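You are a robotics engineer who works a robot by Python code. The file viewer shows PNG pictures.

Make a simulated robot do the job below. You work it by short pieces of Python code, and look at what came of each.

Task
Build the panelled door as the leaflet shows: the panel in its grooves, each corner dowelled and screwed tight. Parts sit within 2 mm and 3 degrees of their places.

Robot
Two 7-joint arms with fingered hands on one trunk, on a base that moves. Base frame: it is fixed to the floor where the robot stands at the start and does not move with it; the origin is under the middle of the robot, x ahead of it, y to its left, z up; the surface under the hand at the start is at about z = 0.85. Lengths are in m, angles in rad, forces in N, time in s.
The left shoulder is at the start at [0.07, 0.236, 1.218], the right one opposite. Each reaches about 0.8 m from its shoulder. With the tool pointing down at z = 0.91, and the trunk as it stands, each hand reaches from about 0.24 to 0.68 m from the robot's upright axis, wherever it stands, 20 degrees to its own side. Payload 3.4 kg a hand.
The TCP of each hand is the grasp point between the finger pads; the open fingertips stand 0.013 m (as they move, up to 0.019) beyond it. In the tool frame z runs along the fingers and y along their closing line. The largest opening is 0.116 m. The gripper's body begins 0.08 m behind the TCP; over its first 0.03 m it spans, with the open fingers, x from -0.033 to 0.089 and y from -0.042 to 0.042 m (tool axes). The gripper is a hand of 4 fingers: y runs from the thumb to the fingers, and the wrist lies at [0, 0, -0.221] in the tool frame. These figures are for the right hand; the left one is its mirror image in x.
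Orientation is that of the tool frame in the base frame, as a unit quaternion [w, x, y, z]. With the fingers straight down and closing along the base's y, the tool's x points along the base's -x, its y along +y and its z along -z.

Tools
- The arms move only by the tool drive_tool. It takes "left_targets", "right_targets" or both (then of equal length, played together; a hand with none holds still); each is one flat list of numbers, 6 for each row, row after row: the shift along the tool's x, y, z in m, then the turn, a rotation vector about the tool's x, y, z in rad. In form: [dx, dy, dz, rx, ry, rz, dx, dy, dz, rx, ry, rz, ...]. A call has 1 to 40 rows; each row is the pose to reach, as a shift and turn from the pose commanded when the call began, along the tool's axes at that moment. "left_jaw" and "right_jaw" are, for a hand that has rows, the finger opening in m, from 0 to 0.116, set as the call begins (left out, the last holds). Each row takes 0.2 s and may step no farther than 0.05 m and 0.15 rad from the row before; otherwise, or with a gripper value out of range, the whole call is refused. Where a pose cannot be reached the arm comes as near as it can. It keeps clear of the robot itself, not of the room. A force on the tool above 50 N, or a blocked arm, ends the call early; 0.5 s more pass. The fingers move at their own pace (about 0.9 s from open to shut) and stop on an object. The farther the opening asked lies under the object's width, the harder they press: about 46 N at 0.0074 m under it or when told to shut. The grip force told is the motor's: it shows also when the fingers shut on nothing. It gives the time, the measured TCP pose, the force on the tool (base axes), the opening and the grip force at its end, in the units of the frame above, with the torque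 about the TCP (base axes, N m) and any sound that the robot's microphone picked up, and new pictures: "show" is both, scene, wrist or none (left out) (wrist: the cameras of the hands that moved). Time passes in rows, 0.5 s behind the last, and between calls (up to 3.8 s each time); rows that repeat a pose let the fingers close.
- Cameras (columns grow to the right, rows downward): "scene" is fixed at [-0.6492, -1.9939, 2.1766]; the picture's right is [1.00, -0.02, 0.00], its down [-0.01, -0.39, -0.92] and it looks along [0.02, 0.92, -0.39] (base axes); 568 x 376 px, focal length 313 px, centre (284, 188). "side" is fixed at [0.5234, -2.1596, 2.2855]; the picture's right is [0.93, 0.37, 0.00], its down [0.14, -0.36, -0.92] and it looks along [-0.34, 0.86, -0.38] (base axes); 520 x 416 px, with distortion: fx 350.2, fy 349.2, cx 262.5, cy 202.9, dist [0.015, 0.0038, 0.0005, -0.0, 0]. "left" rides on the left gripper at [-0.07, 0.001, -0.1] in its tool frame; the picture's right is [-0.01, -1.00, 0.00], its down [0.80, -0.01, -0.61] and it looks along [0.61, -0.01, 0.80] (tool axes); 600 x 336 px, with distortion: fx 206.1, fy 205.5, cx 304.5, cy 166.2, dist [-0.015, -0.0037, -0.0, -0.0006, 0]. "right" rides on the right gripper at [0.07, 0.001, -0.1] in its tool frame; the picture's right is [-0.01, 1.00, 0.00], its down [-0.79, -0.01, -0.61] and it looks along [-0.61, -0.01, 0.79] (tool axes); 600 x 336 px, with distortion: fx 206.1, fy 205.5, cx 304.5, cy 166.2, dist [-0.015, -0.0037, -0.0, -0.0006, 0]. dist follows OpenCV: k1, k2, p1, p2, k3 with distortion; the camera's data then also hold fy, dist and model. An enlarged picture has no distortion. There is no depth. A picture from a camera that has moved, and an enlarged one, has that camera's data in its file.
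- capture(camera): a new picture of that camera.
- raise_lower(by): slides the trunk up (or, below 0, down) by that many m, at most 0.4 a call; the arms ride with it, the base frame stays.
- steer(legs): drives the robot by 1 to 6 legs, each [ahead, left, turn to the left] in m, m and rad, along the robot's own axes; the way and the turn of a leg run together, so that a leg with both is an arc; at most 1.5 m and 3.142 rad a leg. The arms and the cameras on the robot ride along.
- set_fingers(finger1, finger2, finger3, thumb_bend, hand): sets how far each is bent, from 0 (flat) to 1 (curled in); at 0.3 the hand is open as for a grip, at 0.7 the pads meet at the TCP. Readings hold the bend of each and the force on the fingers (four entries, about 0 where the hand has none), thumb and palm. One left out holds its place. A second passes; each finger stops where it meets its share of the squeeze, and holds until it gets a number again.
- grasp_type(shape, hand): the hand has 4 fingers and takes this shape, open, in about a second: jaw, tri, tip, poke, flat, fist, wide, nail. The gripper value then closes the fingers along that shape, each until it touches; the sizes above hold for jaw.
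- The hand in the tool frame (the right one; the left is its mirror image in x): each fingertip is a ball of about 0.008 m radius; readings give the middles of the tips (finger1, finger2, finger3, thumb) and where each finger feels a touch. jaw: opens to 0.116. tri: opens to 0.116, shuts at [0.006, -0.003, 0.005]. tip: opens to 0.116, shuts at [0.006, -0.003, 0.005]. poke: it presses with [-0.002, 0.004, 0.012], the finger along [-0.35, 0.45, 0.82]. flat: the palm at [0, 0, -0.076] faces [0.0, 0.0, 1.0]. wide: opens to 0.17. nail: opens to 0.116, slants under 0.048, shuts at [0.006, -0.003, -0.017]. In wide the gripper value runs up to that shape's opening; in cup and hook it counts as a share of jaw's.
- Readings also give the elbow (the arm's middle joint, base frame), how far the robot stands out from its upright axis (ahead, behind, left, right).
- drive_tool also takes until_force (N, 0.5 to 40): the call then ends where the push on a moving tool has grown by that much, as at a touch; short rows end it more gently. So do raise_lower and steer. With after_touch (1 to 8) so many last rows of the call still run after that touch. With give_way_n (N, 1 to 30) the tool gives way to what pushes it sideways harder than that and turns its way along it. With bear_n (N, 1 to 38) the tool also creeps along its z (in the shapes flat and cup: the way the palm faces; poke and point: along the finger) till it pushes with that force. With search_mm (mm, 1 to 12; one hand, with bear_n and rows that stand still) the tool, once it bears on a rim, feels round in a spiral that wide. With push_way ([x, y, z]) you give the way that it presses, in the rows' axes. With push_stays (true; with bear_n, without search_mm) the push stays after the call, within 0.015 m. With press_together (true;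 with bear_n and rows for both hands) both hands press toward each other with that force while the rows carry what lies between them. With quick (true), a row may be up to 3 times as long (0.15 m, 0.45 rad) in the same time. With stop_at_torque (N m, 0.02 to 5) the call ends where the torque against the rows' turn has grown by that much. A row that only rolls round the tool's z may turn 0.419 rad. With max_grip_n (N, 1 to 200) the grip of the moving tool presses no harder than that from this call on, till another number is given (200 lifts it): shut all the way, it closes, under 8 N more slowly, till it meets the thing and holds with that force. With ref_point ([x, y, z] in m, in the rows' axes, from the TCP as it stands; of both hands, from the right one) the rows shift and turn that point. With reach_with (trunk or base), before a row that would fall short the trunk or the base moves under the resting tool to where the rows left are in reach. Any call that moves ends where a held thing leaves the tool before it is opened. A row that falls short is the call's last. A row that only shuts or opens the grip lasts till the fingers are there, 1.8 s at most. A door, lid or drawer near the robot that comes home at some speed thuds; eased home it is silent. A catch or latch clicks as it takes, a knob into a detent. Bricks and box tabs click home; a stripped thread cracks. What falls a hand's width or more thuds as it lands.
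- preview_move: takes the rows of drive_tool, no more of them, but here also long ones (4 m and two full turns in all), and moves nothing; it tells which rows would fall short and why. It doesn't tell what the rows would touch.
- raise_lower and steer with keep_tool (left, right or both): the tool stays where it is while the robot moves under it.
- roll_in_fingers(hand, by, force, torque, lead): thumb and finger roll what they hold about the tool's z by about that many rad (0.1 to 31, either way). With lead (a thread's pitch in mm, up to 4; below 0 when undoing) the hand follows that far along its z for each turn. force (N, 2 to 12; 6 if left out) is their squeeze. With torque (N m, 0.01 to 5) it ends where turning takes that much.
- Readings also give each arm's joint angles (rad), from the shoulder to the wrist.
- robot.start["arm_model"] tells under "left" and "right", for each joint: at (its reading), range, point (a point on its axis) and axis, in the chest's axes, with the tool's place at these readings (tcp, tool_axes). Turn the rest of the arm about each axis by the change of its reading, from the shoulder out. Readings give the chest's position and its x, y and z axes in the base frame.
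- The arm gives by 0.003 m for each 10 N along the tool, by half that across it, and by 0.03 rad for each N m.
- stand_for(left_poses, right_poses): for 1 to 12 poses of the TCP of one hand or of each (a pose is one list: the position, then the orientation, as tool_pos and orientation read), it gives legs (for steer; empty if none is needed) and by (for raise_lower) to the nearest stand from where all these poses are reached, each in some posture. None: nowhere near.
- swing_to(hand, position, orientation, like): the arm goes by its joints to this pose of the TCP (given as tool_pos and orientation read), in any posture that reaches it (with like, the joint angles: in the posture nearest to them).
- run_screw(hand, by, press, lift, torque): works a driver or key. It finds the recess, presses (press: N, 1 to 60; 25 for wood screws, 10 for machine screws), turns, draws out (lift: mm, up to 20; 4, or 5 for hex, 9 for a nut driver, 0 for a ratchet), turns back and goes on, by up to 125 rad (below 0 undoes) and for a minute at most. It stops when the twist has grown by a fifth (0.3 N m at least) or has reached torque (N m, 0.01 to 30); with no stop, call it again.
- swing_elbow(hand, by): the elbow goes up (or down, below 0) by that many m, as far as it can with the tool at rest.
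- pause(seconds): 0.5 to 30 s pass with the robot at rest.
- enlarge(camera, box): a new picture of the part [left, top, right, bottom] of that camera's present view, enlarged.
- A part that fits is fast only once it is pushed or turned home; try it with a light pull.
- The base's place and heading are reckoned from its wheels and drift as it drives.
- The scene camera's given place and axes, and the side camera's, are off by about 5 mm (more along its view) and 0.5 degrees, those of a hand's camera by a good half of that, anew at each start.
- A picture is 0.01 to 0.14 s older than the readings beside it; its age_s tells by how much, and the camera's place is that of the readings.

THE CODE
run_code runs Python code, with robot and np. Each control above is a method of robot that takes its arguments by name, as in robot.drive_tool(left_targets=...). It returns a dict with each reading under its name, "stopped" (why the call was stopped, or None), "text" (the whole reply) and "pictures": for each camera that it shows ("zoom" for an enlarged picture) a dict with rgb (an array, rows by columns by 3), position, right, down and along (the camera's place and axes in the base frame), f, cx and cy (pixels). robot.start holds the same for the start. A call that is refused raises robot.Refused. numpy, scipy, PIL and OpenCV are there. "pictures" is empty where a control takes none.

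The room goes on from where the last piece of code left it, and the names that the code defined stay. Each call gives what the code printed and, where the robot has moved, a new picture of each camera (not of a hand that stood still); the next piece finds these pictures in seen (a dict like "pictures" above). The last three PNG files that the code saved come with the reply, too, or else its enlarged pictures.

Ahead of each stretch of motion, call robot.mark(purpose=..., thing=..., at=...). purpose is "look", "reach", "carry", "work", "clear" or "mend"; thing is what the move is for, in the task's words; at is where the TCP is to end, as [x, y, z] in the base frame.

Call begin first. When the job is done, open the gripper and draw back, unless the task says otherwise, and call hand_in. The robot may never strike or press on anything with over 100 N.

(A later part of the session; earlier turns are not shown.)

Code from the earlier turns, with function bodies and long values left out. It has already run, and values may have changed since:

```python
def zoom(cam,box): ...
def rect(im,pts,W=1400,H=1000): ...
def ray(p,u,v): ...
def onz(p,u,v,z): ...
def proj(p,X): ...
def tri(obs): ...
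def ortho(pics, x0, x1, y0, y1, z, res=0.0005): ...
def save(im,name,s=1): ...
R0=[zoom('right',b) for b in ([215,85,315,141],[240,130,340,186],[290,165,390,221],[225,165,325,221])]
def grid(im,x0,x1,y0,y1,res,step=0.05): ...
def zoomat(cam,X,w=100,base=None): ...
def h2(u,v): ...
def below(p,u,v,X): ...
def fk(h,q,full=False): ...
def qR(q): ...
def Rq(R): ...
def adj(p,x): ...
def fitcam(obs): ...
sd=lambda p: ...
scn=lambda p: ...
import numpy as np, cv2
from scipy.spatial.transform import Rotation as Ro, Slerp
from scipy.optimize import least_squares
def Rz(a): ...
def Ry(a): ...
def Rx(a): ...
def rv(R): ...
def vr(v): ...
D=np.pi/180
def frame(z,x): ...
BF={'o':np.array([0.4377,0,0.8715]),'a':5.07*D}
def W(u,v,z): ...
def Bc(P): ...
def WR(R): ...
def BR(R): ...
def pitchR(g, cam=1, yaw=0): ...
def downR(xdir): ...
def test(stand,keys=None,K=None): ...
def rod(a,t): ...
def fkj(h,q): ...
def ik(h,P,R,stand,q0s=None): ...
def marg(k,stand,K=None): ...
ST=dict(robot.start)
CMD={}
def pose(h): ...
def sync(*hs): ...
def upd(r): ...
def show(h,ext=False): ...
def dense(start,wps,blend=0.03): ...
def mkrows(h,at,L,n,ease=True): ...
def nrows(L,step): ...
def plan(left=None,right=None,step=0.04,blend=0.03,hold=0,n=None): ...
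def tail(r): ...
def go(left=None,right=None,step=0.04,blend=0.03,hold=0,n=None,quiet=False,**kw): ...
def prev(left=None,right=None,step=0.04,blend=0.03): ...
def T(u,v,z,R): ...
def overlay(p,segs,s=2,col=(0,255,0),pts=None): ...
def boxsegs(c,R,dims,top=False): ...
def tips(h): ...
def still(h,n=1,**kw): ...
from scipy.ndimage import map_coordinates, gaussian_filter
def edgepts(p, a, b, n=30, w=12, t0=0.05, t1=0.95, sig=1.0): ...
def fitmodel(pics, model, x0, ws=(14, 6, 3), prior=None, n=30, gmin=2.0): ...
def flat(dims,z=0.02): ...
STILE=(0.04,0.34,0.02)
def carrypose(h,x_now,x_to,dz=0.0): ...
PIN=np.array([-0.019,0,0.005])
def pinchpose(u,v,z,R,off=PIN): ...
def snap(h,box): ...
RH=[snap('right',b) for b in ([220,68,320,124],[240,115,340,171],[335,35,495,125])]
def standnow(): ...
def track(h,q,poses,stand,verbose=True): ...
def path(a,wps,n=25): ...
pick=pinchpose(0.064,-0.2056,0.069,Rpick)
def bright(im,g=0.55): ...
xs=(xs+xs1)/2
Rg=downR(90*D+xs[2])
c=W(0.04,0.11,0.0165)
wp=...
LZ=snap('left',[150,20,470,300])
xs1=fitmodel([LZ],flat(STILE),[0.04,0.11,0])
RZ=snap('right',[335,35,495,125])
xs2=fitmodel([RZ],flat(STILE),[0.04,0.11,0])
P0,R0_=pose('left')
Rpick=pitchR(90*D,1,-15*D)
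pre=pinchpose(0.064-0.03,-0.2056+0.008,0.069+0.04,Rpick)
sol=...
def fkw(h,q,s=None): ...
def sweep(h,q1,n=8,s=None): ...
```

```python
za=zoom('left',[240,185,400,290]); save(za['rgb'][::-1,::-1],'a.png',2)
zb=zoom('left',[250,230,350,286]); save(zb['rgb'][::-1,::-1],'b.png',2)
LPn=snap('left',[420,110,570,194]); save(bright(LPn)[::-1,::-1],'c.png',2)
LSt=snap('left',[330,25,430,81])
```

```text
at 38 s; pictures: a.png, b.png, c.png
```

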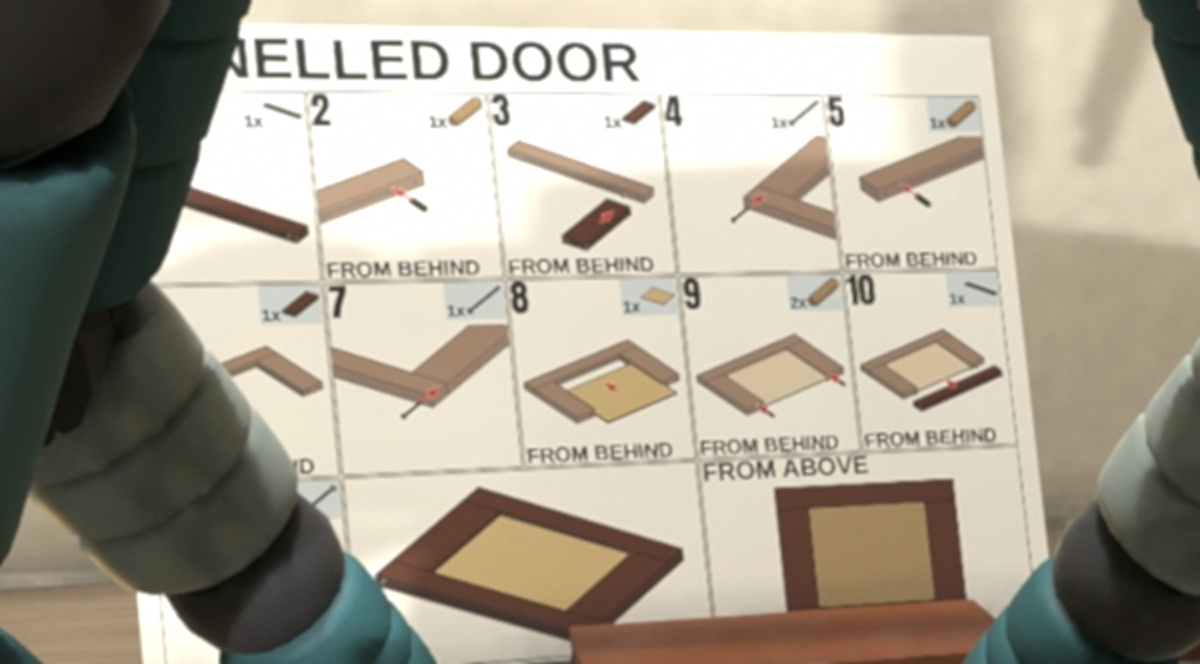

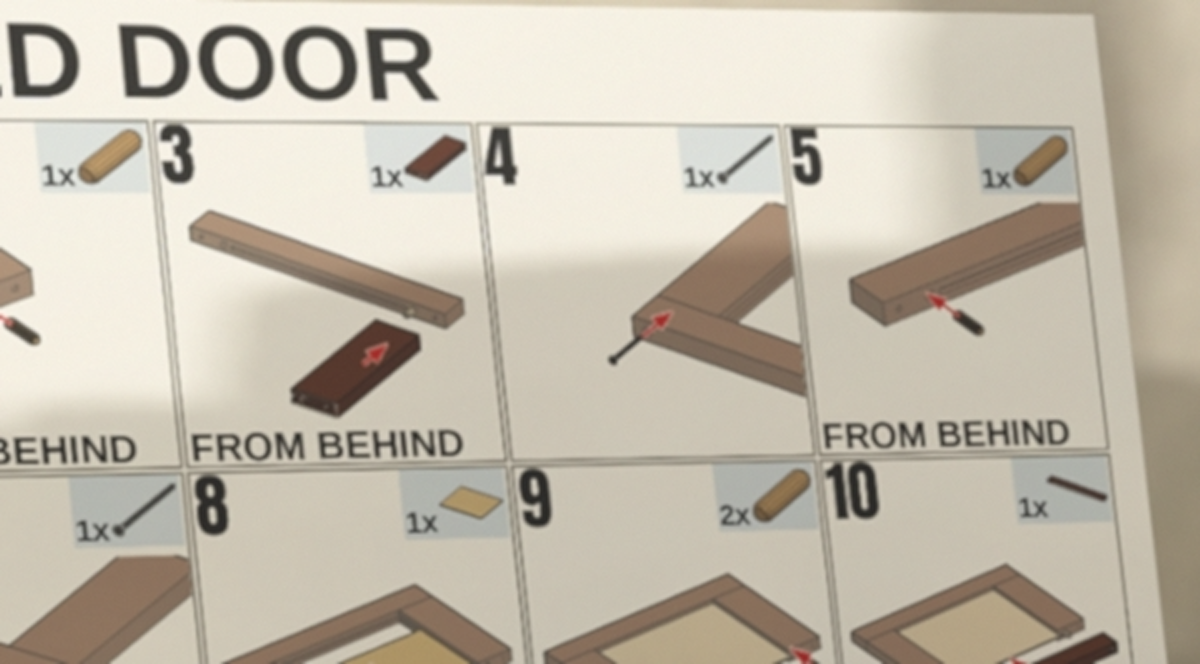

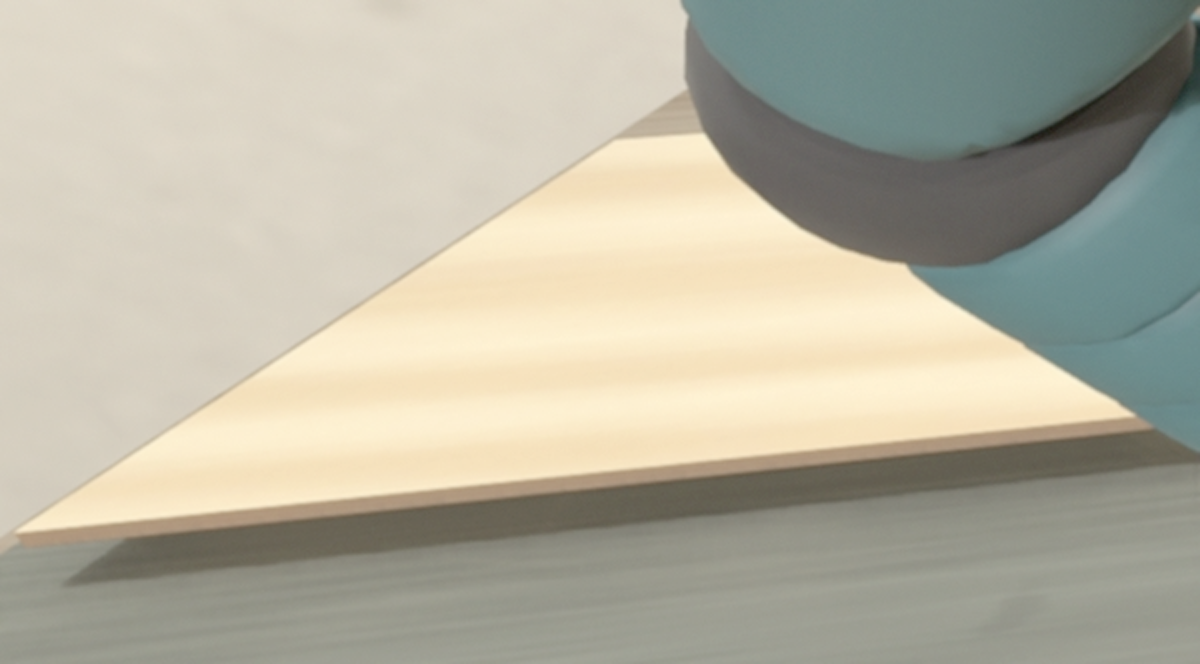

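```python
def swing(h,tgt,like=None):
    kw={} if like is None else {'like':[float(a) for a in like]}
    r=upd(robot.swing_to(hand=h,position=[float(a) for a in tgt[0]],orientation=Rq(tgt[1]),**kw)); sync(h); show(h)
    P,R=pose(h); print('   err mm',((P-tgt[0])@Rz(BF['a'])*1000).round(1),'rot',(rv(R@tgt[1].T)@Rz(BF['a'])).round(3),'stopped:',r['stopped'],'|',tail(r)); return r
robot.mark(purpose='reach',thing='first dowel',at=list(pick[0]))
r=swing('right',pre,sol[0][2])
V1=snap('right',[215,60,415,172]); save(V1,'a.png',2)
```

```text
right B [ 0.03   -0.1969  0.1278] z [ 0.966 -0.26  -0.001] x [0.002 0.001 1.   ] F [0.5 0.3 0.4] T [0.   0.01 0.01] w 0.1159 gf 0.1 q [-0.21  0.48 -0.66  1.86  1.67  0.91  0.21]
   err mm [ 0.8 -0.6 -0.2] rot [-0.001  0.002 -0.001] stopped: None |
at 42 s; pictures: scene, right, side, a.png
```

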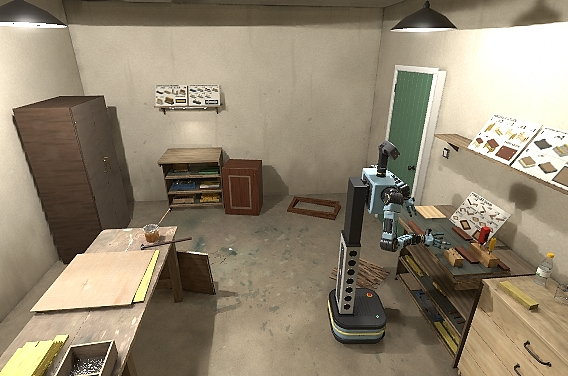

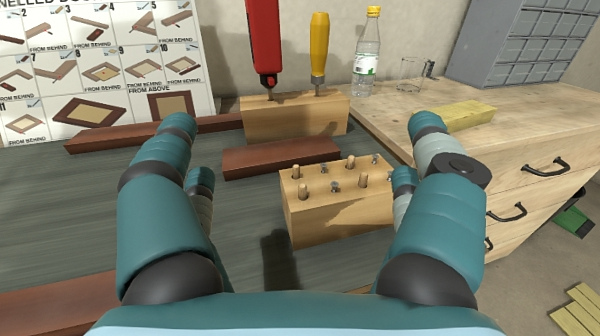

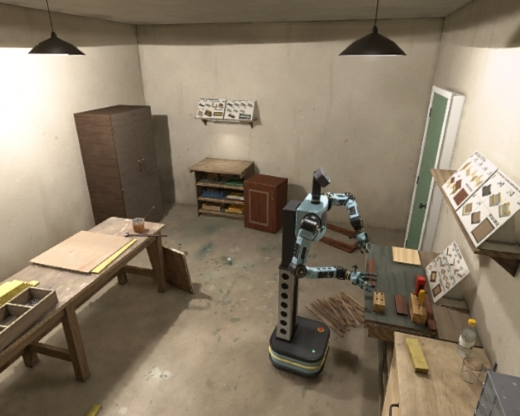

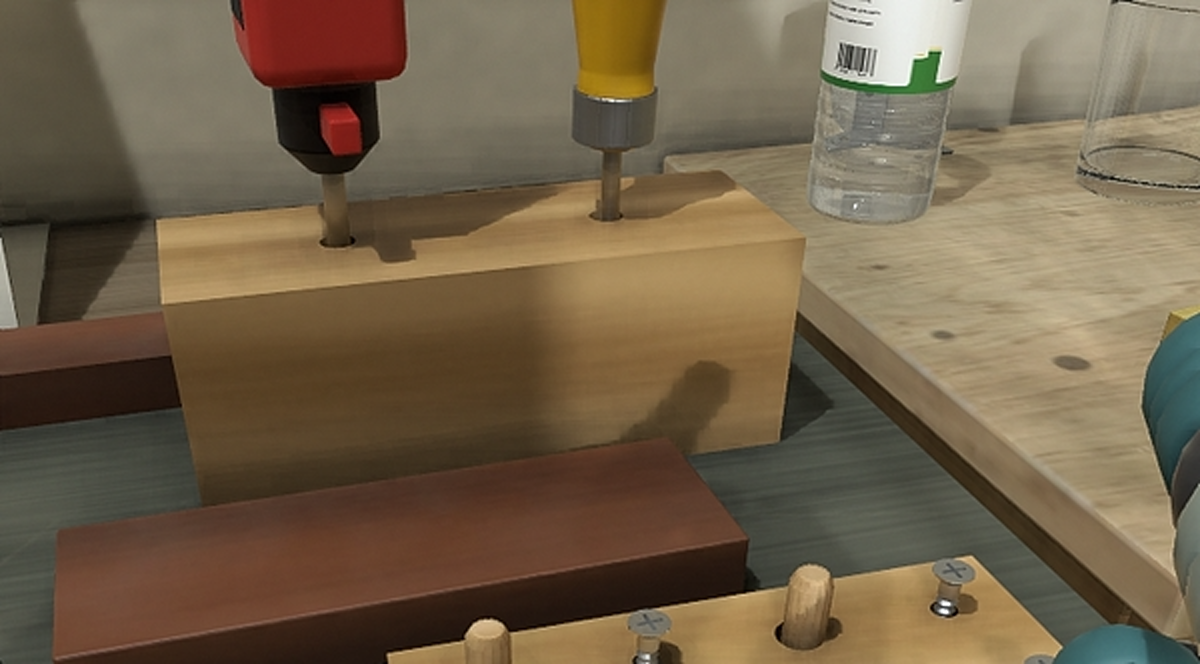

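```python
V2=snap('right',[265,140,405,250]); V3=snap('right',[280,155,380,211])
HE={'right':np.zeros(6),'left':np.zeros(6)}
def cal(p,x=None):
    x=HE[p['hand']] if x is None else x
    C=np.stack([p['right'],p['down'],p['along']],1); U,_,Vt=np.linalg.svd(C); C=U@Vt
    q=dict(p); C2=C@vr(x[:3]); q['right'],q['down'],q['along']=C2.T; q['position']=p['position']+C@x[3:6]; return q
def visedges(c,R,dims,cam,bottom=True):
    d=np.array(dims)/2; o=R.T@(cam-c); S=[]
    for ax in range(3):
        i,j=[k for k in range(3) if k!=ax]
        for s1 in(-1,1):
            for s2 in(-1,1):
                v1=s1*o[i]>d[i]+0.04*np.linalg.norm(o); v2=s2*o[j]>d[j]+0.04*np.linalg.norm(o)
                a=np.zeros(3);a[i]=s1*d[i];a[j]=s2*d[j];b=a.copy();a[ax]=-d[ax];b[ax]=d[ax]
                if (v1 or v2) and (bottom or max(a[2],b[2])>0): S.append((ax,s1,s2,a,b))
    return S
save(V2,'a.png',2); save(V3,'b.png',2); save(RH[0],'c.png',2)
P_,R_=V2['tool']; print(R_.T@(V2['position']-P_),R_.T@V2['right'],R_.T@V2['down'],R_.T@V2['along'])
P_,R_=RH[0]['tool']; print(R_.T@(RH[0]['position']-P_),R_.T@RH[0]['right'],R_.T@RH[0]['down'],R_.T@RH[0]['along'])
P_,R_=R0[0]['tool']; print(R_.T@(R0[0]['position']-P_),R_.T@R0[0]['right'],R_.T@R0[0]['down'],R_.T@R0[0]['along'])
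```

```text
[ 0.0689  0.0001 -0.0999] [-0.0088  0.9999 -0.0019] [-0.7951 -0.0082 -0.6065] [-0.6065 -0.0039  0.7952]
[ 0.0701 -0.0005 -0.1021] [-0.01    1.      0.0009] [-0.7942 -0.0074 -0.6077] [-0.6077 -0.0068  0.7942]
[ 0.0702  0.0016 -0.1009] [-0.0087  1.     -0.0008] [-0.7938 -0.0074 -0.6082] [-0.6082 -0.0047  0.7938]
at 42 s; pictures: a.png, b.png, c.png
```

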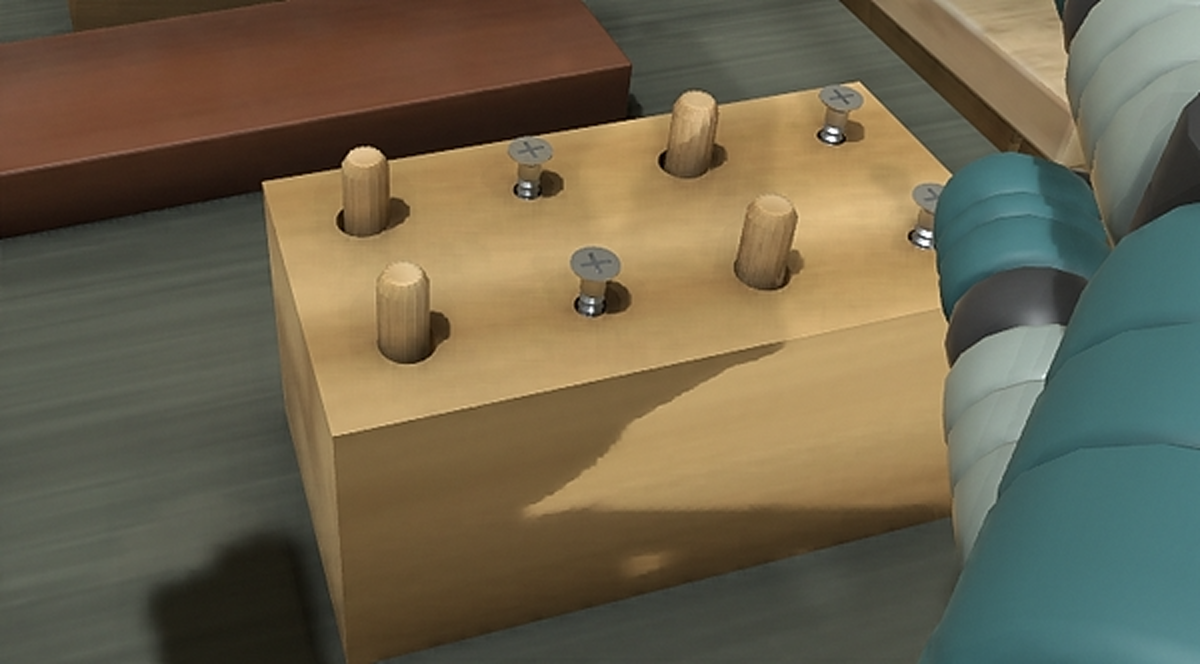

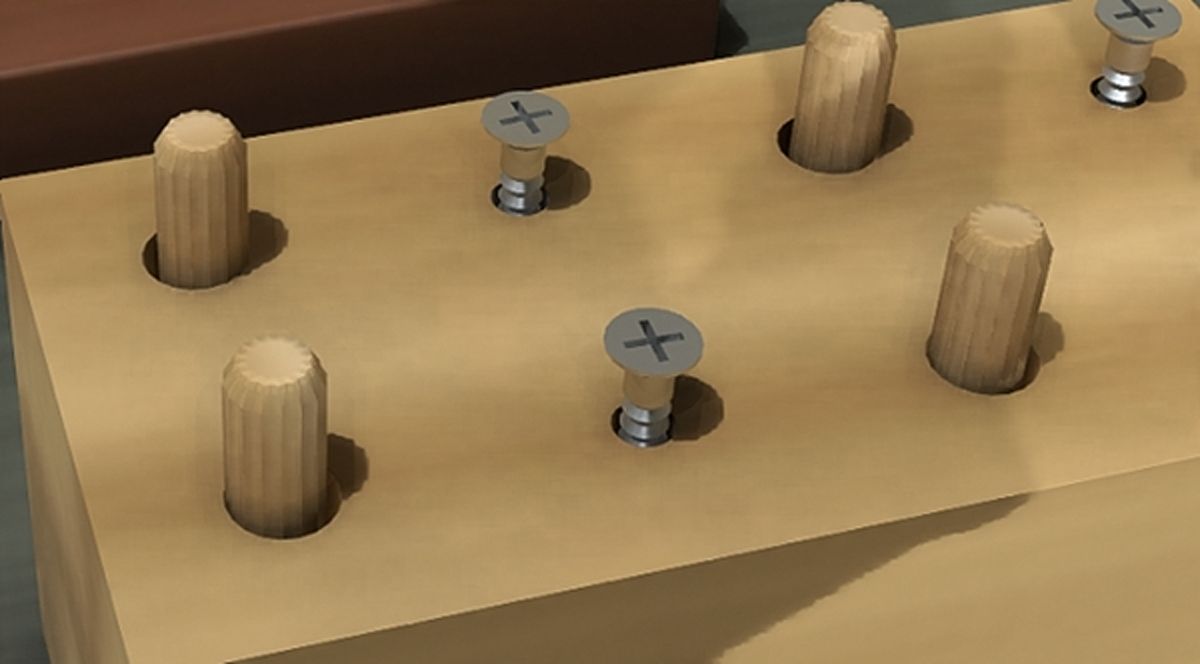

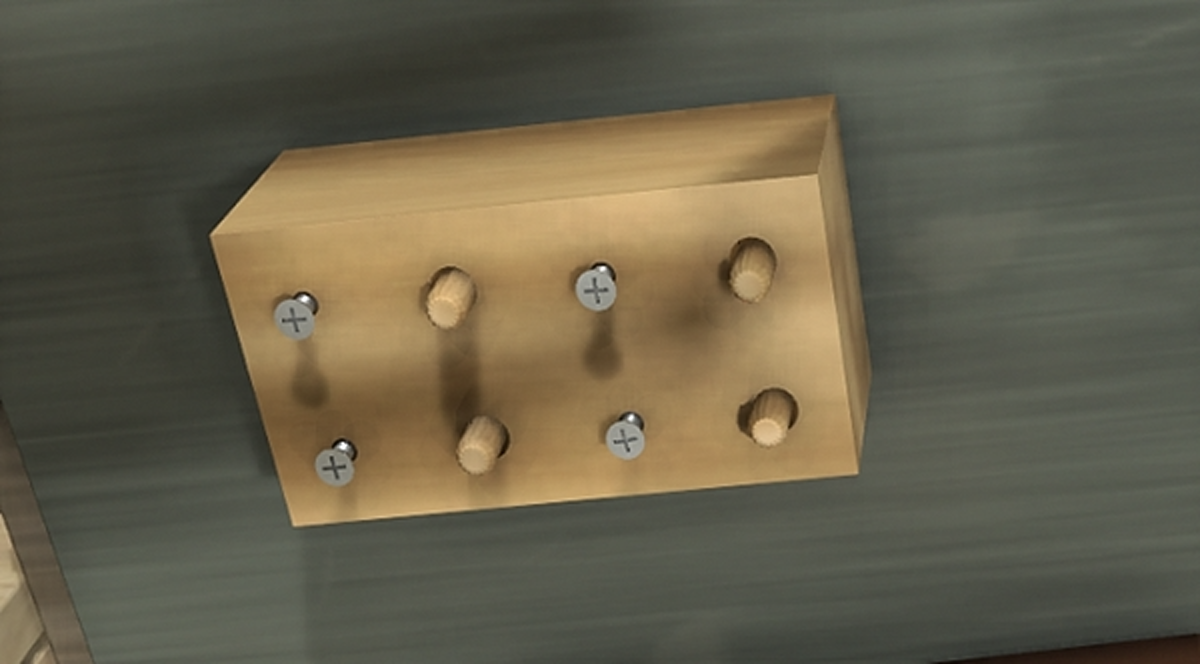

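```python
MOUNT={}
def camT(p):
    C=np.stack([p['right'],p['down'],p['along']],1); U,_,Vt=np.linalg.svd(C); return p['position'],U@Vt
def mount(ps):
    ts=[];Rs_=[]
    for p in ps:
        P_,R_=p['tool']; c,C=camT(p); ts.append(R_.T@(c-P_)); Rs_.append(R_.T@C)
    return np.mean(ts,0),Ro.from_matrix(np.array(Rs_)).mean().as_matrix()
MOUNT['right']=mount([V2,RH[0],R0[0]]); print(MOUNT['right'])
MOUNT['right']=(np.array([0.070,0.0007,-0.1005]),MOUNT['right'][1])
def intool(p,x=None):
    # picture with its camera given in the tool frame
    t,C=MOUNT[p['hand']]; q=dict(p); q['position']=t; q['right'],q['down'],q['along']=C.T; return cal(q,x)
def ballpts(p,c,rad,dirs,w=10):
    im=gaussian_filter(p['rgb'].astype(float),(1,1,0)); v=c-p['position']; d=np.linalg.norm(v); v/=d
    e1=np.cross(v,p['down']);e1/=np.linalg.norm(e1);e2=np.cross(v,e1); al=np.arcsin(rad/d); uc=proj(p,c); out=[]; s=np.arange(-w,w+.01,.25)
    for th in np.arange(0,360,6)*D:
        e=np.cos(th)*e1+np.sin(th)*e2
        if e@dirs<0.15: continue
        uv=proj(p,p['position']+np.cos(al)*v+np.sin(al)*e); n=(uv-uc)/np.linalg.norm(uv-uc); q=uv+s[:,None]*n
        pr=np.stack([map_coordinates(im[...,k],[q[:,1],q[:,0]],order=1) for k in range(3)],1); g=np.linalg.norm(pr[4:]-pr[:-4],axis=1); j=g.argmax()
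        if 0<j<len(g)-1 and g[j]>3: out.append(uv+s[j+2]*n)
    return np.array(out)
TIPS=[]; ims=[]
for sx in(1,-1):
    for sy in(1,-1):
        c=np.array([0.019*sx,0.066*sy,0.005]); b=dict(seen['right']); b['hand']='right'; u,v=proj(intool(b),c)
        p=snap('right',[u-50,v-28,u+50,v+28]); pt=intool(p); E=ballpts(pt,c,0.0083,np.array([0,0.1*sy,1.0]),w=22); TIPS.append((p,c,E))
        im=p['rgb'].copy()
        for e in E: cv2.circle(im,tuple(np.round(e).astype(int)),1,(0,255,0),-1)
        cv2.drawMarker(im,tuple(np.round(proj(pt,c)).astype(int)),(255,0,255),0,8); ims.append(im)
save(np.vstack([np.hstack(ims[:2]),np.hstack(ims[2:])]),'a.png')
```

```text
(array([ 0.0697,  0.0004, -0.101 ]), array([[-0.0092, -0.7943, -0.6074],
       [ 1.    , -0.0077, -0.0051],
       [-0.0006, -0.6074,  0.7944]]))
at 42 s; pictures: a.png
```

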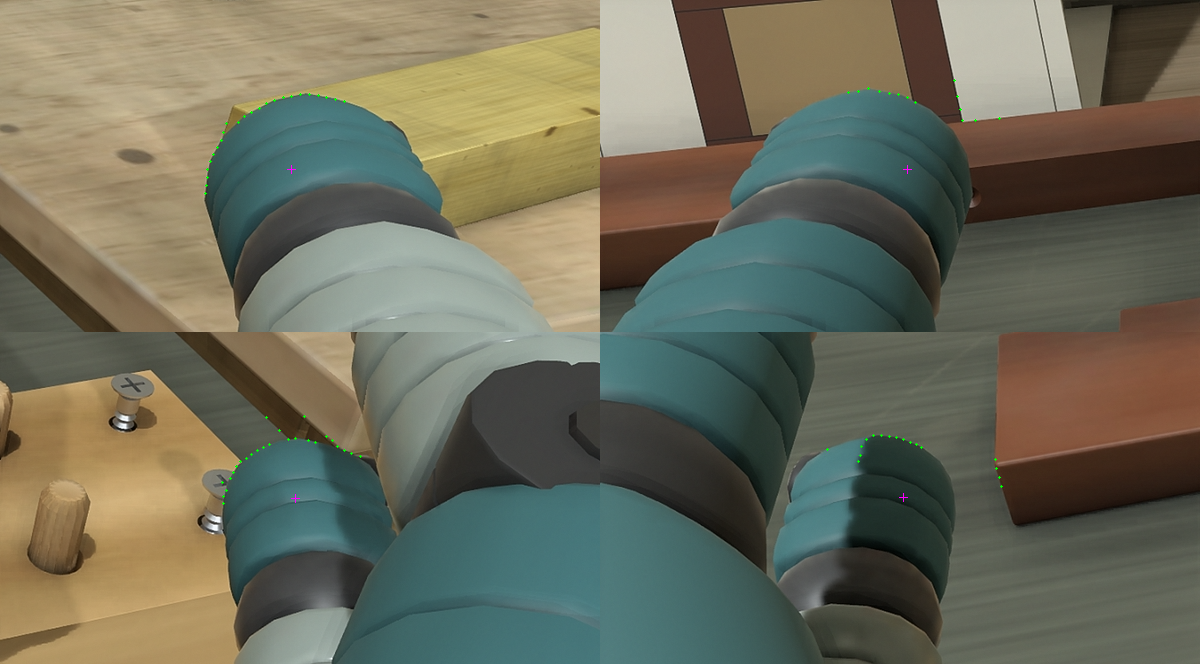

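```python
OBS={
'nlt':[(R0[0],829,168),(RH[0],818,174),(V2,333,436)],'flt':[(R0[0],882,514),(RH[0],858,474),(V2,262,183)],'frt':[(R0[0],200,573),(RH[0],293,527),(V2,860,81)],
's_nl':[(R0[0],557,308),(RH[0],596,290),(V3,653,341)],'s_fl':[(R0[0],597,481),(RH[0],625,440),(V3,525,118)],'s_fr':[(R0[0],244,512),(RH[0],335,467),(V2,841,97)],
'd_nl':[(R0[0],742,303),(RH[0],748,287),(V3,274,361)],'d_nr':[(R0[0],365,341),(RH[0],444,311),(V3,1005,225)],'d_fl':[(R0[0],774,478),(RH[0],768,431),(V3,200,131)],'d_fr':[(R0[0],412,512),(RH[0],475,459),(V3,853,19)],
'ra_nr':[(R0[1],131,264),(V1,748,540)],'ra_fr':[(R0[1],205,488),(V1,672,437)],'ra_fl':[(R0[1],1020,409),(V1,58,529)],'ra_nl':[(R0[1],1002,174),(V1,53,659)],
'h_nr':[(R0[3],134,316),(V1,805,238)],'h_nl':[(R0[3],1037,253),(V1,162,304)],'h_fl':[(R0[3],1059,483),(V1,156,220)],'h_fr':[(R0[3],225,535),(V1,720,171)],'h_nrb':[(R0[3],211,107),(V1,780,442)]}
def fused(p):
    # average of the camera pose in the picture and the one from the tool reading
    t,C=MOUNT[p['hand']]; P_,R_=p['tool']; c,Cc=camT(p); q=dict(p)
    q['position']=(c+P_+R_@t)/2; M=Ro.from_matrix(np.array([Cc,R_@C])).mean().as_matrix(); q['right'],q['down'],q['along']=M.T; return q
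grp=lambda p:0 if any(p is a for a in R0) else (1 if p is RH[0] else 2)
names=list(OBS); X0=np.array([tri([(p,*h2(u,v)) for p,u,v in OBS[k]])[0] for k in names])
FU={id(p):fused(p) for k in OBS for p,u,v in OBS[k]}
def tipang(p,c,uv,x):
    pt=intool(p,x); o,d=ray(pt,*uv); return np.linalg.norm(np.cross(c-o,d))
inner=[(205,185),(970-600,170),(223,505-332),(955-600,512-332)]; top=[(305,94),(868-600,88),(295,439-332),(882-600,435-332)]
def fBA(z):
    x=z[:6]; nz=z[6:24].reshape(3,6); X=z[24:].reshape(-1,3); res=[]; ix={k:X[i] for i,k in enumerate(names)}
    C={i:None for i in FU}
    for k in names:
        for p,u,v in OBS[k]:
            if C[id(p)] is None: C[id(p)]=cal(FU[id(p)],x+nz[grp(p)])
            res.append((proj(C[id(p)],ix[k])-h2(u,v))/0.7)
    res+= [x[:3]/0.005,x[3:]/0.003,(nz[:,:3]/0.001).ravel(),(nz[:,3:]/0.0005).ravel()]
    dist=lambda a,b,L:(np.linalg.norm(ix[a]-ix[b])-L)/0.0003
    res.append([dist('nlt','flt',.06),dist('flt','frt',.12),dist('ra_nr','ra_nl',.18),dist('ra_fr','ra_fl',.18),dist('h_nr','h_nl',.19)])
    res.append([(ix[a][2]-ix[b][2])/0.0005 for a,b in[('nlt','flt'),('flt','frt'),('h_nr','h_fl'),('h_nl','h_fr'),('h_nr','h_nl'),('ra_nr','ra_fl'),('ra_nl','ra_fr')]])
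    ri=[tipang(TIPS[i][0],TIPS[i][1],inner[i],x) for i in range(4)]; rt=[tipang(TIPS[i][0],TIPS[i][1],top[i],x) for i in range(4)]
    res.append([(ri[0]-ri[1])/0.0004,(ri[2]-ri[3])/0.0004,(rt[0]-rt[1])/0.0006,(rt[2]-rt[3])/0.0006])
    fBA.r=(np.round(ri,4),np.round(rt,4))
    return np.concatenate([np.ravel(a) for a in res])
rr=least_squares(fBA,np.r_[np.zeros(24),X0.ravel()],x_scale=1e-3); z=rr.x
cov=np.linalg.inv(rr.jac.T@rr.jac); print('HE',z[:6],'sd',np.sqrt(np.diag(cov))[:6],'rms',np.sqrt((rr.fun**2).mean())); print(z[6:24].reshape(3,6)); fBA(z); print(fBA.r)
LM={k:Bc(X) for k,X in zip(names,z[24:].reshape(-1,3))}
for k in LM: print(k,LM[k])
```

```text
HE [-0.0009  0.0016 -0.0037  0.0008 -0.0015 -0.0006] sd [0.0017 0.001  0.0022 0.0002 0.0008 0.0026] rms 0.6321180472064677
[[-0.0002 -0.      0.0004 -0.     -0.      0.0002]
 [ 0.0001 -0.0002 -0.0003 -0.0001  0.     -0.0001]
 [ 0.      0.     -0.0002 -0.0002 -0.     -0.0001]]
(array([0.0063, 0.0062, 0.0063, 0.0063]), array([0.0088, 0.0088, 0.0084, 0.0084]))
nlt [ 0.0476 -0.19    0.0609]
flt [ 0.1077 -0.19    0.0609]
frt [ 0.1078 -0.3101  0.0612]
s_nl [ 0.0627 -0.2351  0.07  ]
s_fl [ 0.0928 -0.2351  0.0699]
s_fr [ 0.0928 -0.2951  0.0702]
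d_nl [ 0.063  -0.2046  0.0751]
d_nr [ 0.0628 -0.2647  0.0753]
d_fl [ 0.0923 -0.2055  0.0748]
d_fr [ 0.0924 -0.2654  0.0753]
ra_nr [ 0.1837 -0.298   0.019 ]
ra_fr [ 0.2425 -0.2967  0.0199]
ra_fl [ 0.2382 -0.1167  0.0192]
ra_nl [ 0.1783 -0.1183  0.0199]
h_nr [ 0.2633 -0.3448  0.0702]
h_nl [ 0.2632 -0.1547  0.0701]
h_fl [ 0.3332 -0.1546  0.0702]
h_fr [ 0.3331 -0.345   0.07  ]
h_nrb [ 0.2649 -0.3463 -0.0008]
at 42 s; pictures: none, as the robot has not moved
```

```python
HE['right']=z[:6].copy()
def good(p): return cal(fused(p)) if p['hand'] in MOUNT else p
d1=np.array([0.063,-0.2046,0.0705])
sync('right')
wp=[pinchpose(d1[0]-0.012,d1[1]+0.003,d1[2]+0.032,Rpick),pinchpose(d1[0],d1[1],d1[2]+0.016,Rpick)]
r=go(right=wp,right_jaw=0.018,step=0.01,blend=0.01); show('right',1)
V4=snap('right',[255,160,355,216]); g=good(V4)
save(overlay(g,[(W(*LM['d_nl']),W(*(LM['d_nl']-[0,0,0.014])))],2,pts=tips('right')+[W(*LM['s_nl'])]),'a.png')
```

```text
right B [ 0.056  -0.2033  0.1052] z [ 0.965 -0.264 -0.001] x [0.002 0.003 1.   ] F [ 0.5 -0.3  0.9] T [ 0.02 -0.    0.02] w 0.0208 gf 5.2 q [-0.12  0.44 -0.66  1.71  1.64  0.87  0.3 ]
   err mm [-2.1 -0.  -0.3] rot [-0.003  0.002 -0.005]
stopped: None | right joints allow a turn about the tool's z of: [2.618, -3.316]
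right B [ 0.056  -0.2033  0.1052] z [ 0.965 -0.264 -0.001] x [0.002 0.003 1.   ] F [ 0.5 -0.3  0.9] T [ 0.02 -0.    0.02] w 0.0208 gf 5.2 q [-0.12  0.44 -0.66  1.71  1.64  0.87  0.3 ]
   tips [[0.0195, 0.0194, 0.003], [-0.0188, 0.0187, 0.0044], [-0.0189, -0.0186, 0.0039], [0.0194, -0.0167, 0.0042]] bend [0.63, 0.63, 0.62, 0.63] ff [0.0, 0.0, 0.1, 0.0, 0.0, 0.0]
at 44 s; pictures: scene, right, side, a.png
```

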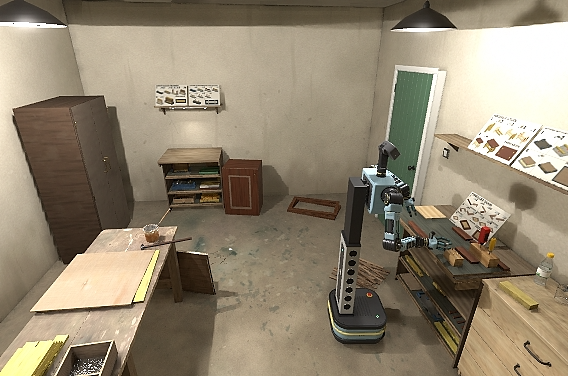

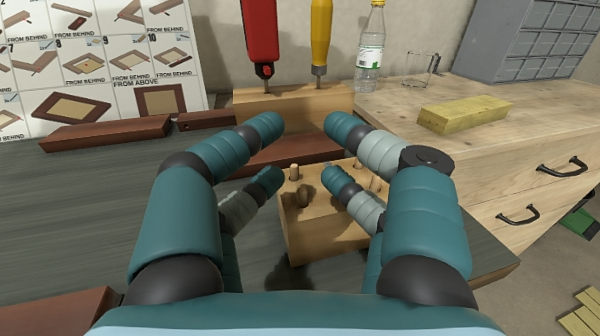

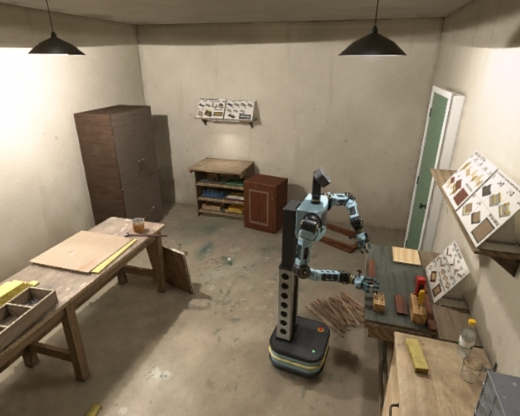

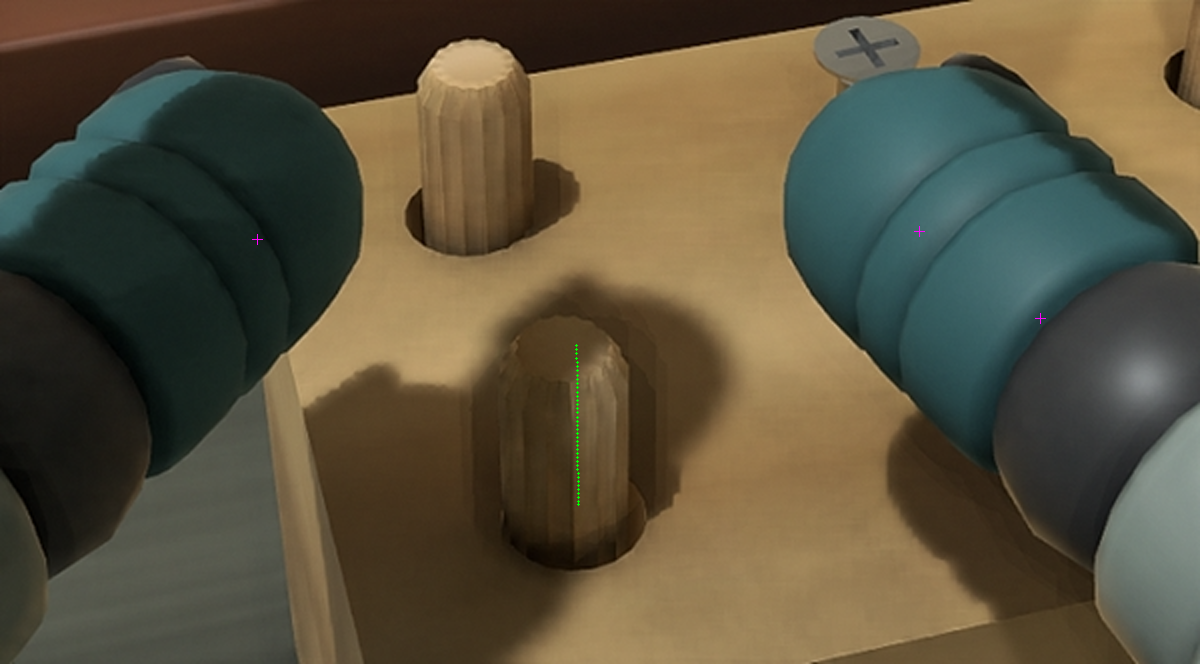

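```python
def pinch(h='right',off=PIN):
    P,R=pose(h); return Bc(P+R@off)
r=go(right=[pinchpose(d1[0]+0.001,d1[1],d1[2],Rpick)],step=0.008,hold=1); print('pinch',pinch(),ST['right_finger forces'],ST['right_fingertips'])
V5=snap('right',[255,160,355,216]); save(overlay(good(V5),[(W(*LM['d_nl']),W(*(LM['d_nl']-[0,0,0.014])))],2,pts=tips('right')),'a.png')
```

```text
right B [ 0.0574 -0.2014  0.089 ] z [ 0.966 -0.26   0.   ] x [0.    0.001 1.   ] F [ 0.3 -0.9 -1. ] T [ 0.    0.03 -0.01] w 0.018 gf 0.1 q [-0.1   0.41 -0.68  1.63  1.6   0.88  0.36]
   err mm [-1.7  1.9 -0.5] rot [-0.001  0.    -0.001]
stopped: None | right joints allow a turn about the tool's z of: [2.618, -3.316]
pinch [ 0.0623 -0.2027  0.07  ] [0.0, 0.0, 0.1, 0.1, 0.1, 0.0] [[0.0185, 0.0167, 0.0039], [-0.0187, 0.017, 0.006], [-0.0185, -0.0169, 0.0054], [0.0187, -0.0175, 0.0048]]
at 45 s; pictures: scene, right, side, a.png
```

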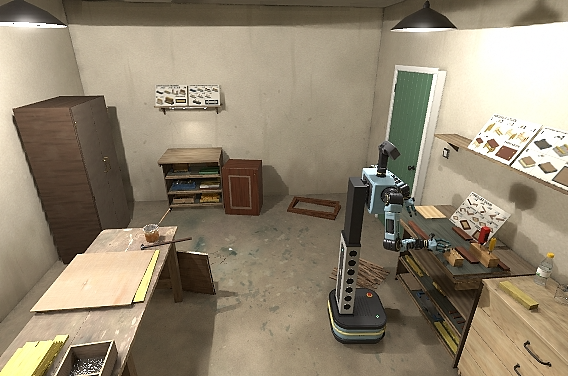

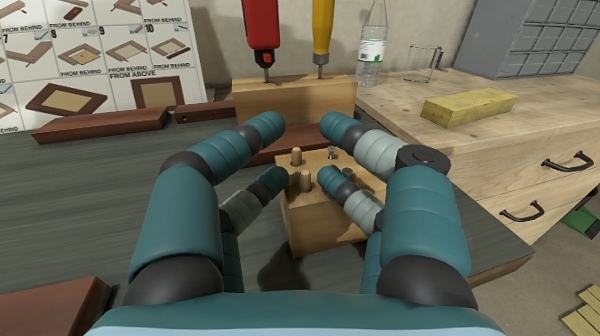

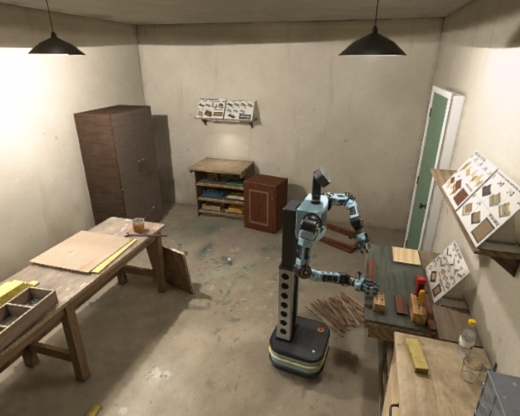

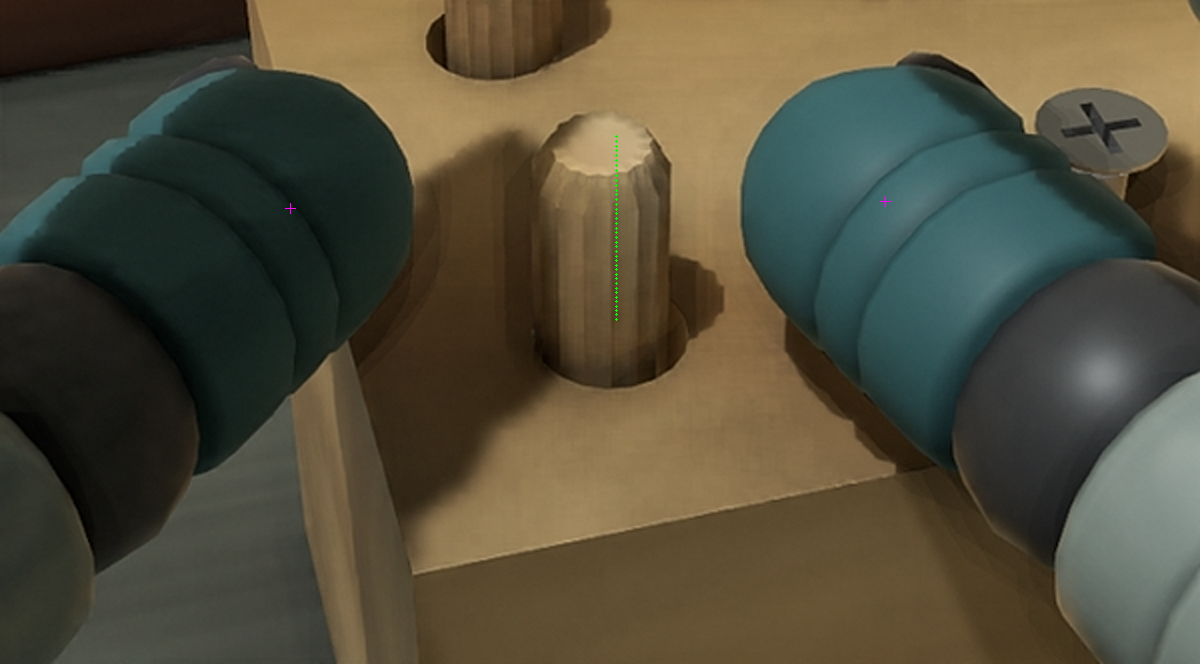

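```python
P_,R_=CMD['right']
r=go(right=[(P_+R_@[0,0.0008,0.0003],R_)],right_jaw=0.0,max_grip_n=12,hold=3); show('right',1); print(ST.get('right_touch'))
V6=snap('right',[255,160,355,216]); save(overlay(good(V6),[],2,pts=tips('right')),'a.png')
```

```text
right B [ 0.0586 -0.2032  0.0904] z [ 0.966 -0.26  -0.001] x [0.002 0.001 1.   ] F [-0.9  0.1  2.2] T [ 0.01 -0.   -0.02] w 0.0 gf 11.8 q [-0.1   0.42 -0.68  1.64  1.6   0.88  0.36]
   err mm [-0.7  1.   0.9] rot [-0.001  0.002 -0.001]
stopped: None | right joints allow a turn about the tool's z of: [2.618, -3.316]
right B [ 0.0586 -0.2032  0.0904] z [ 0.966 -0.26  -0.001] x [0.002 0.001 1.   ] F [-0.9  0.1  2.2] T [ 0.01 -0.   -0.02] w 0.0 gf 11.8 q [-0.1   0.42 -0.68  1.64  1.6   0.88  0.36]
   tips [[0.0187, 0.007, 0.0036], [-0.0185, 0.008, 0.0054], [-0.0195, -0.0093, 0.0041], [0.0193, -0.0037, 0.0037]] bend [0.71, 0.7, 0.7, 0.7] ff [0.1, 11.0, 11.1, 0.0, 0.0, 0.1]
[None, [-0.0197, 0.0031, 0.0056], [-0.0203, -0.0045, 0.0061], None]
at 47 s; pictures: scene, right, side, a.png
```

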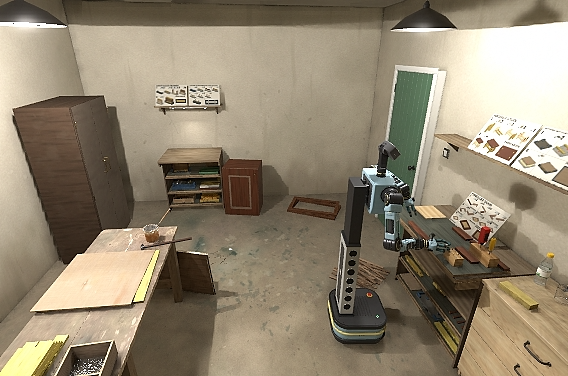

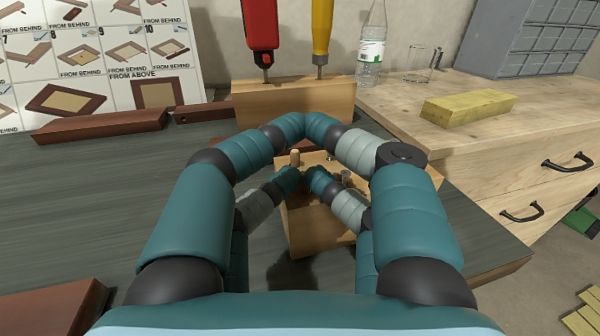

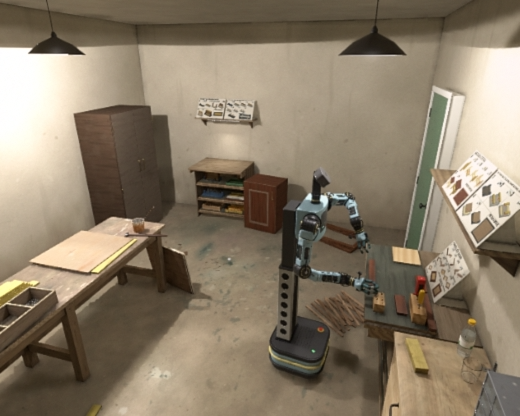

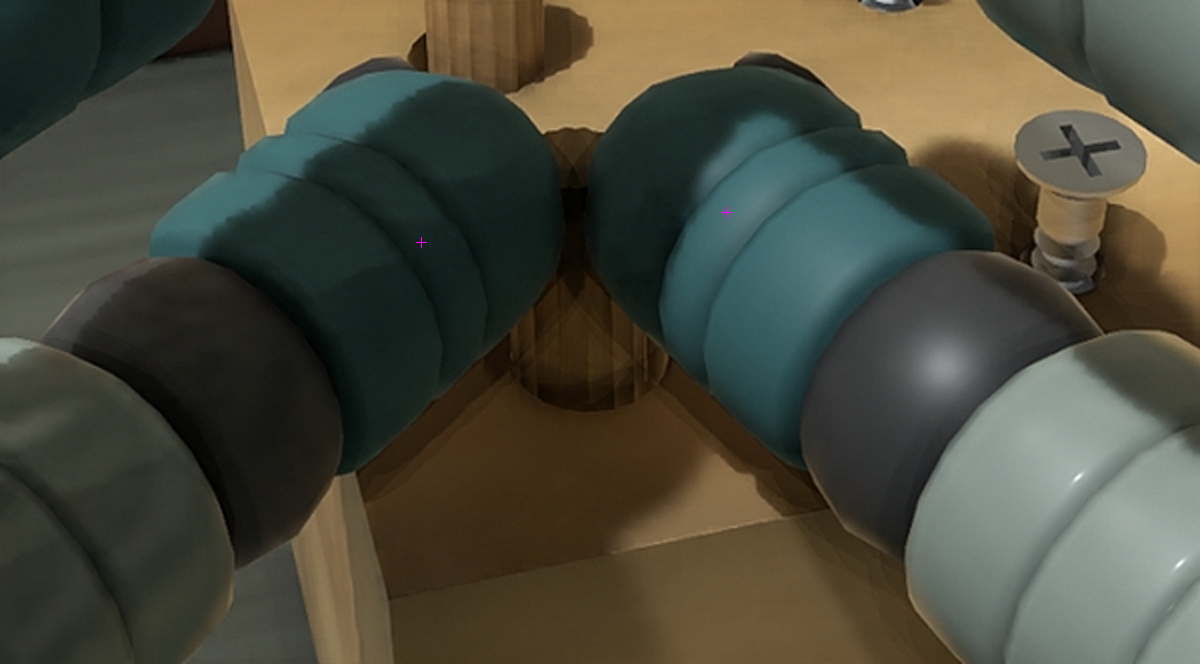

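```python
robot.mark(purpose='carry',thing='first dowel',at=list(W(0.085,0.235,0.015)))
P_,R_=CMD['right']
r=go(right=[(P_+[0,0,0.045],R_)],step=0.009); show('right',1); print(ST.get('right_touch'))
V7=snap('right',[255,165,355,221]); save(bright(V7,0.7),'a.png',2)
Z=zoomat('side',pose('right')[0],45); save(Z,'b.png',2)
Z2=zoomat('scene',pose('right')[0],45); save(Z2,'c.png',2)
```

```text
right B [ 0.0593 -0.204   0.1337] z [ 0.966 -0.26  -0.003] x [0.003 0.001 1.   ] F [ 0.1 -0.2  0.2] T [0.01 0.01 0.02] w 0.0 gf 13.0 q [-0.13  0.46 -0.64  1.82  1.74  0.87  0.18]
   err mm [ 0.   0.1 -0.8] rot [-0.001  0.003 -0.001]
stopped: None | right joints allow a turn about the tool's z of: [2.793, -3.316]
right B [ 0.0593 -0.204   0.1337] z [ 0.966 -0.26  -0.003] x [0.003 0.001 1.   ] F [ 0.1 -0.2  0.2] T [0.01 0.01 0.02] w 0.0 gf 13.0 q [-0.13  0.46 -0.64  1.82  1.74  0.87  0.18]
   tips [[0.0187, 0.007, 0.0036], [-0.0187, 0.0028, 0.003], [-0.0193, -0.0037, 0.003], [0.0191, -0.0048, 0.0022]] bend [0.71, 0.72, 0.72, 0.71] ff [0.0, 0.0, 0.1, 0.0, 0.1, 0.0]
[None, [-0.0197, 0.0031, 0.0056], [-0.0203, -0.0045, 0.0061], None]
at 48 s; pictures: scene, right, side, a.png, b.png, c.png
```

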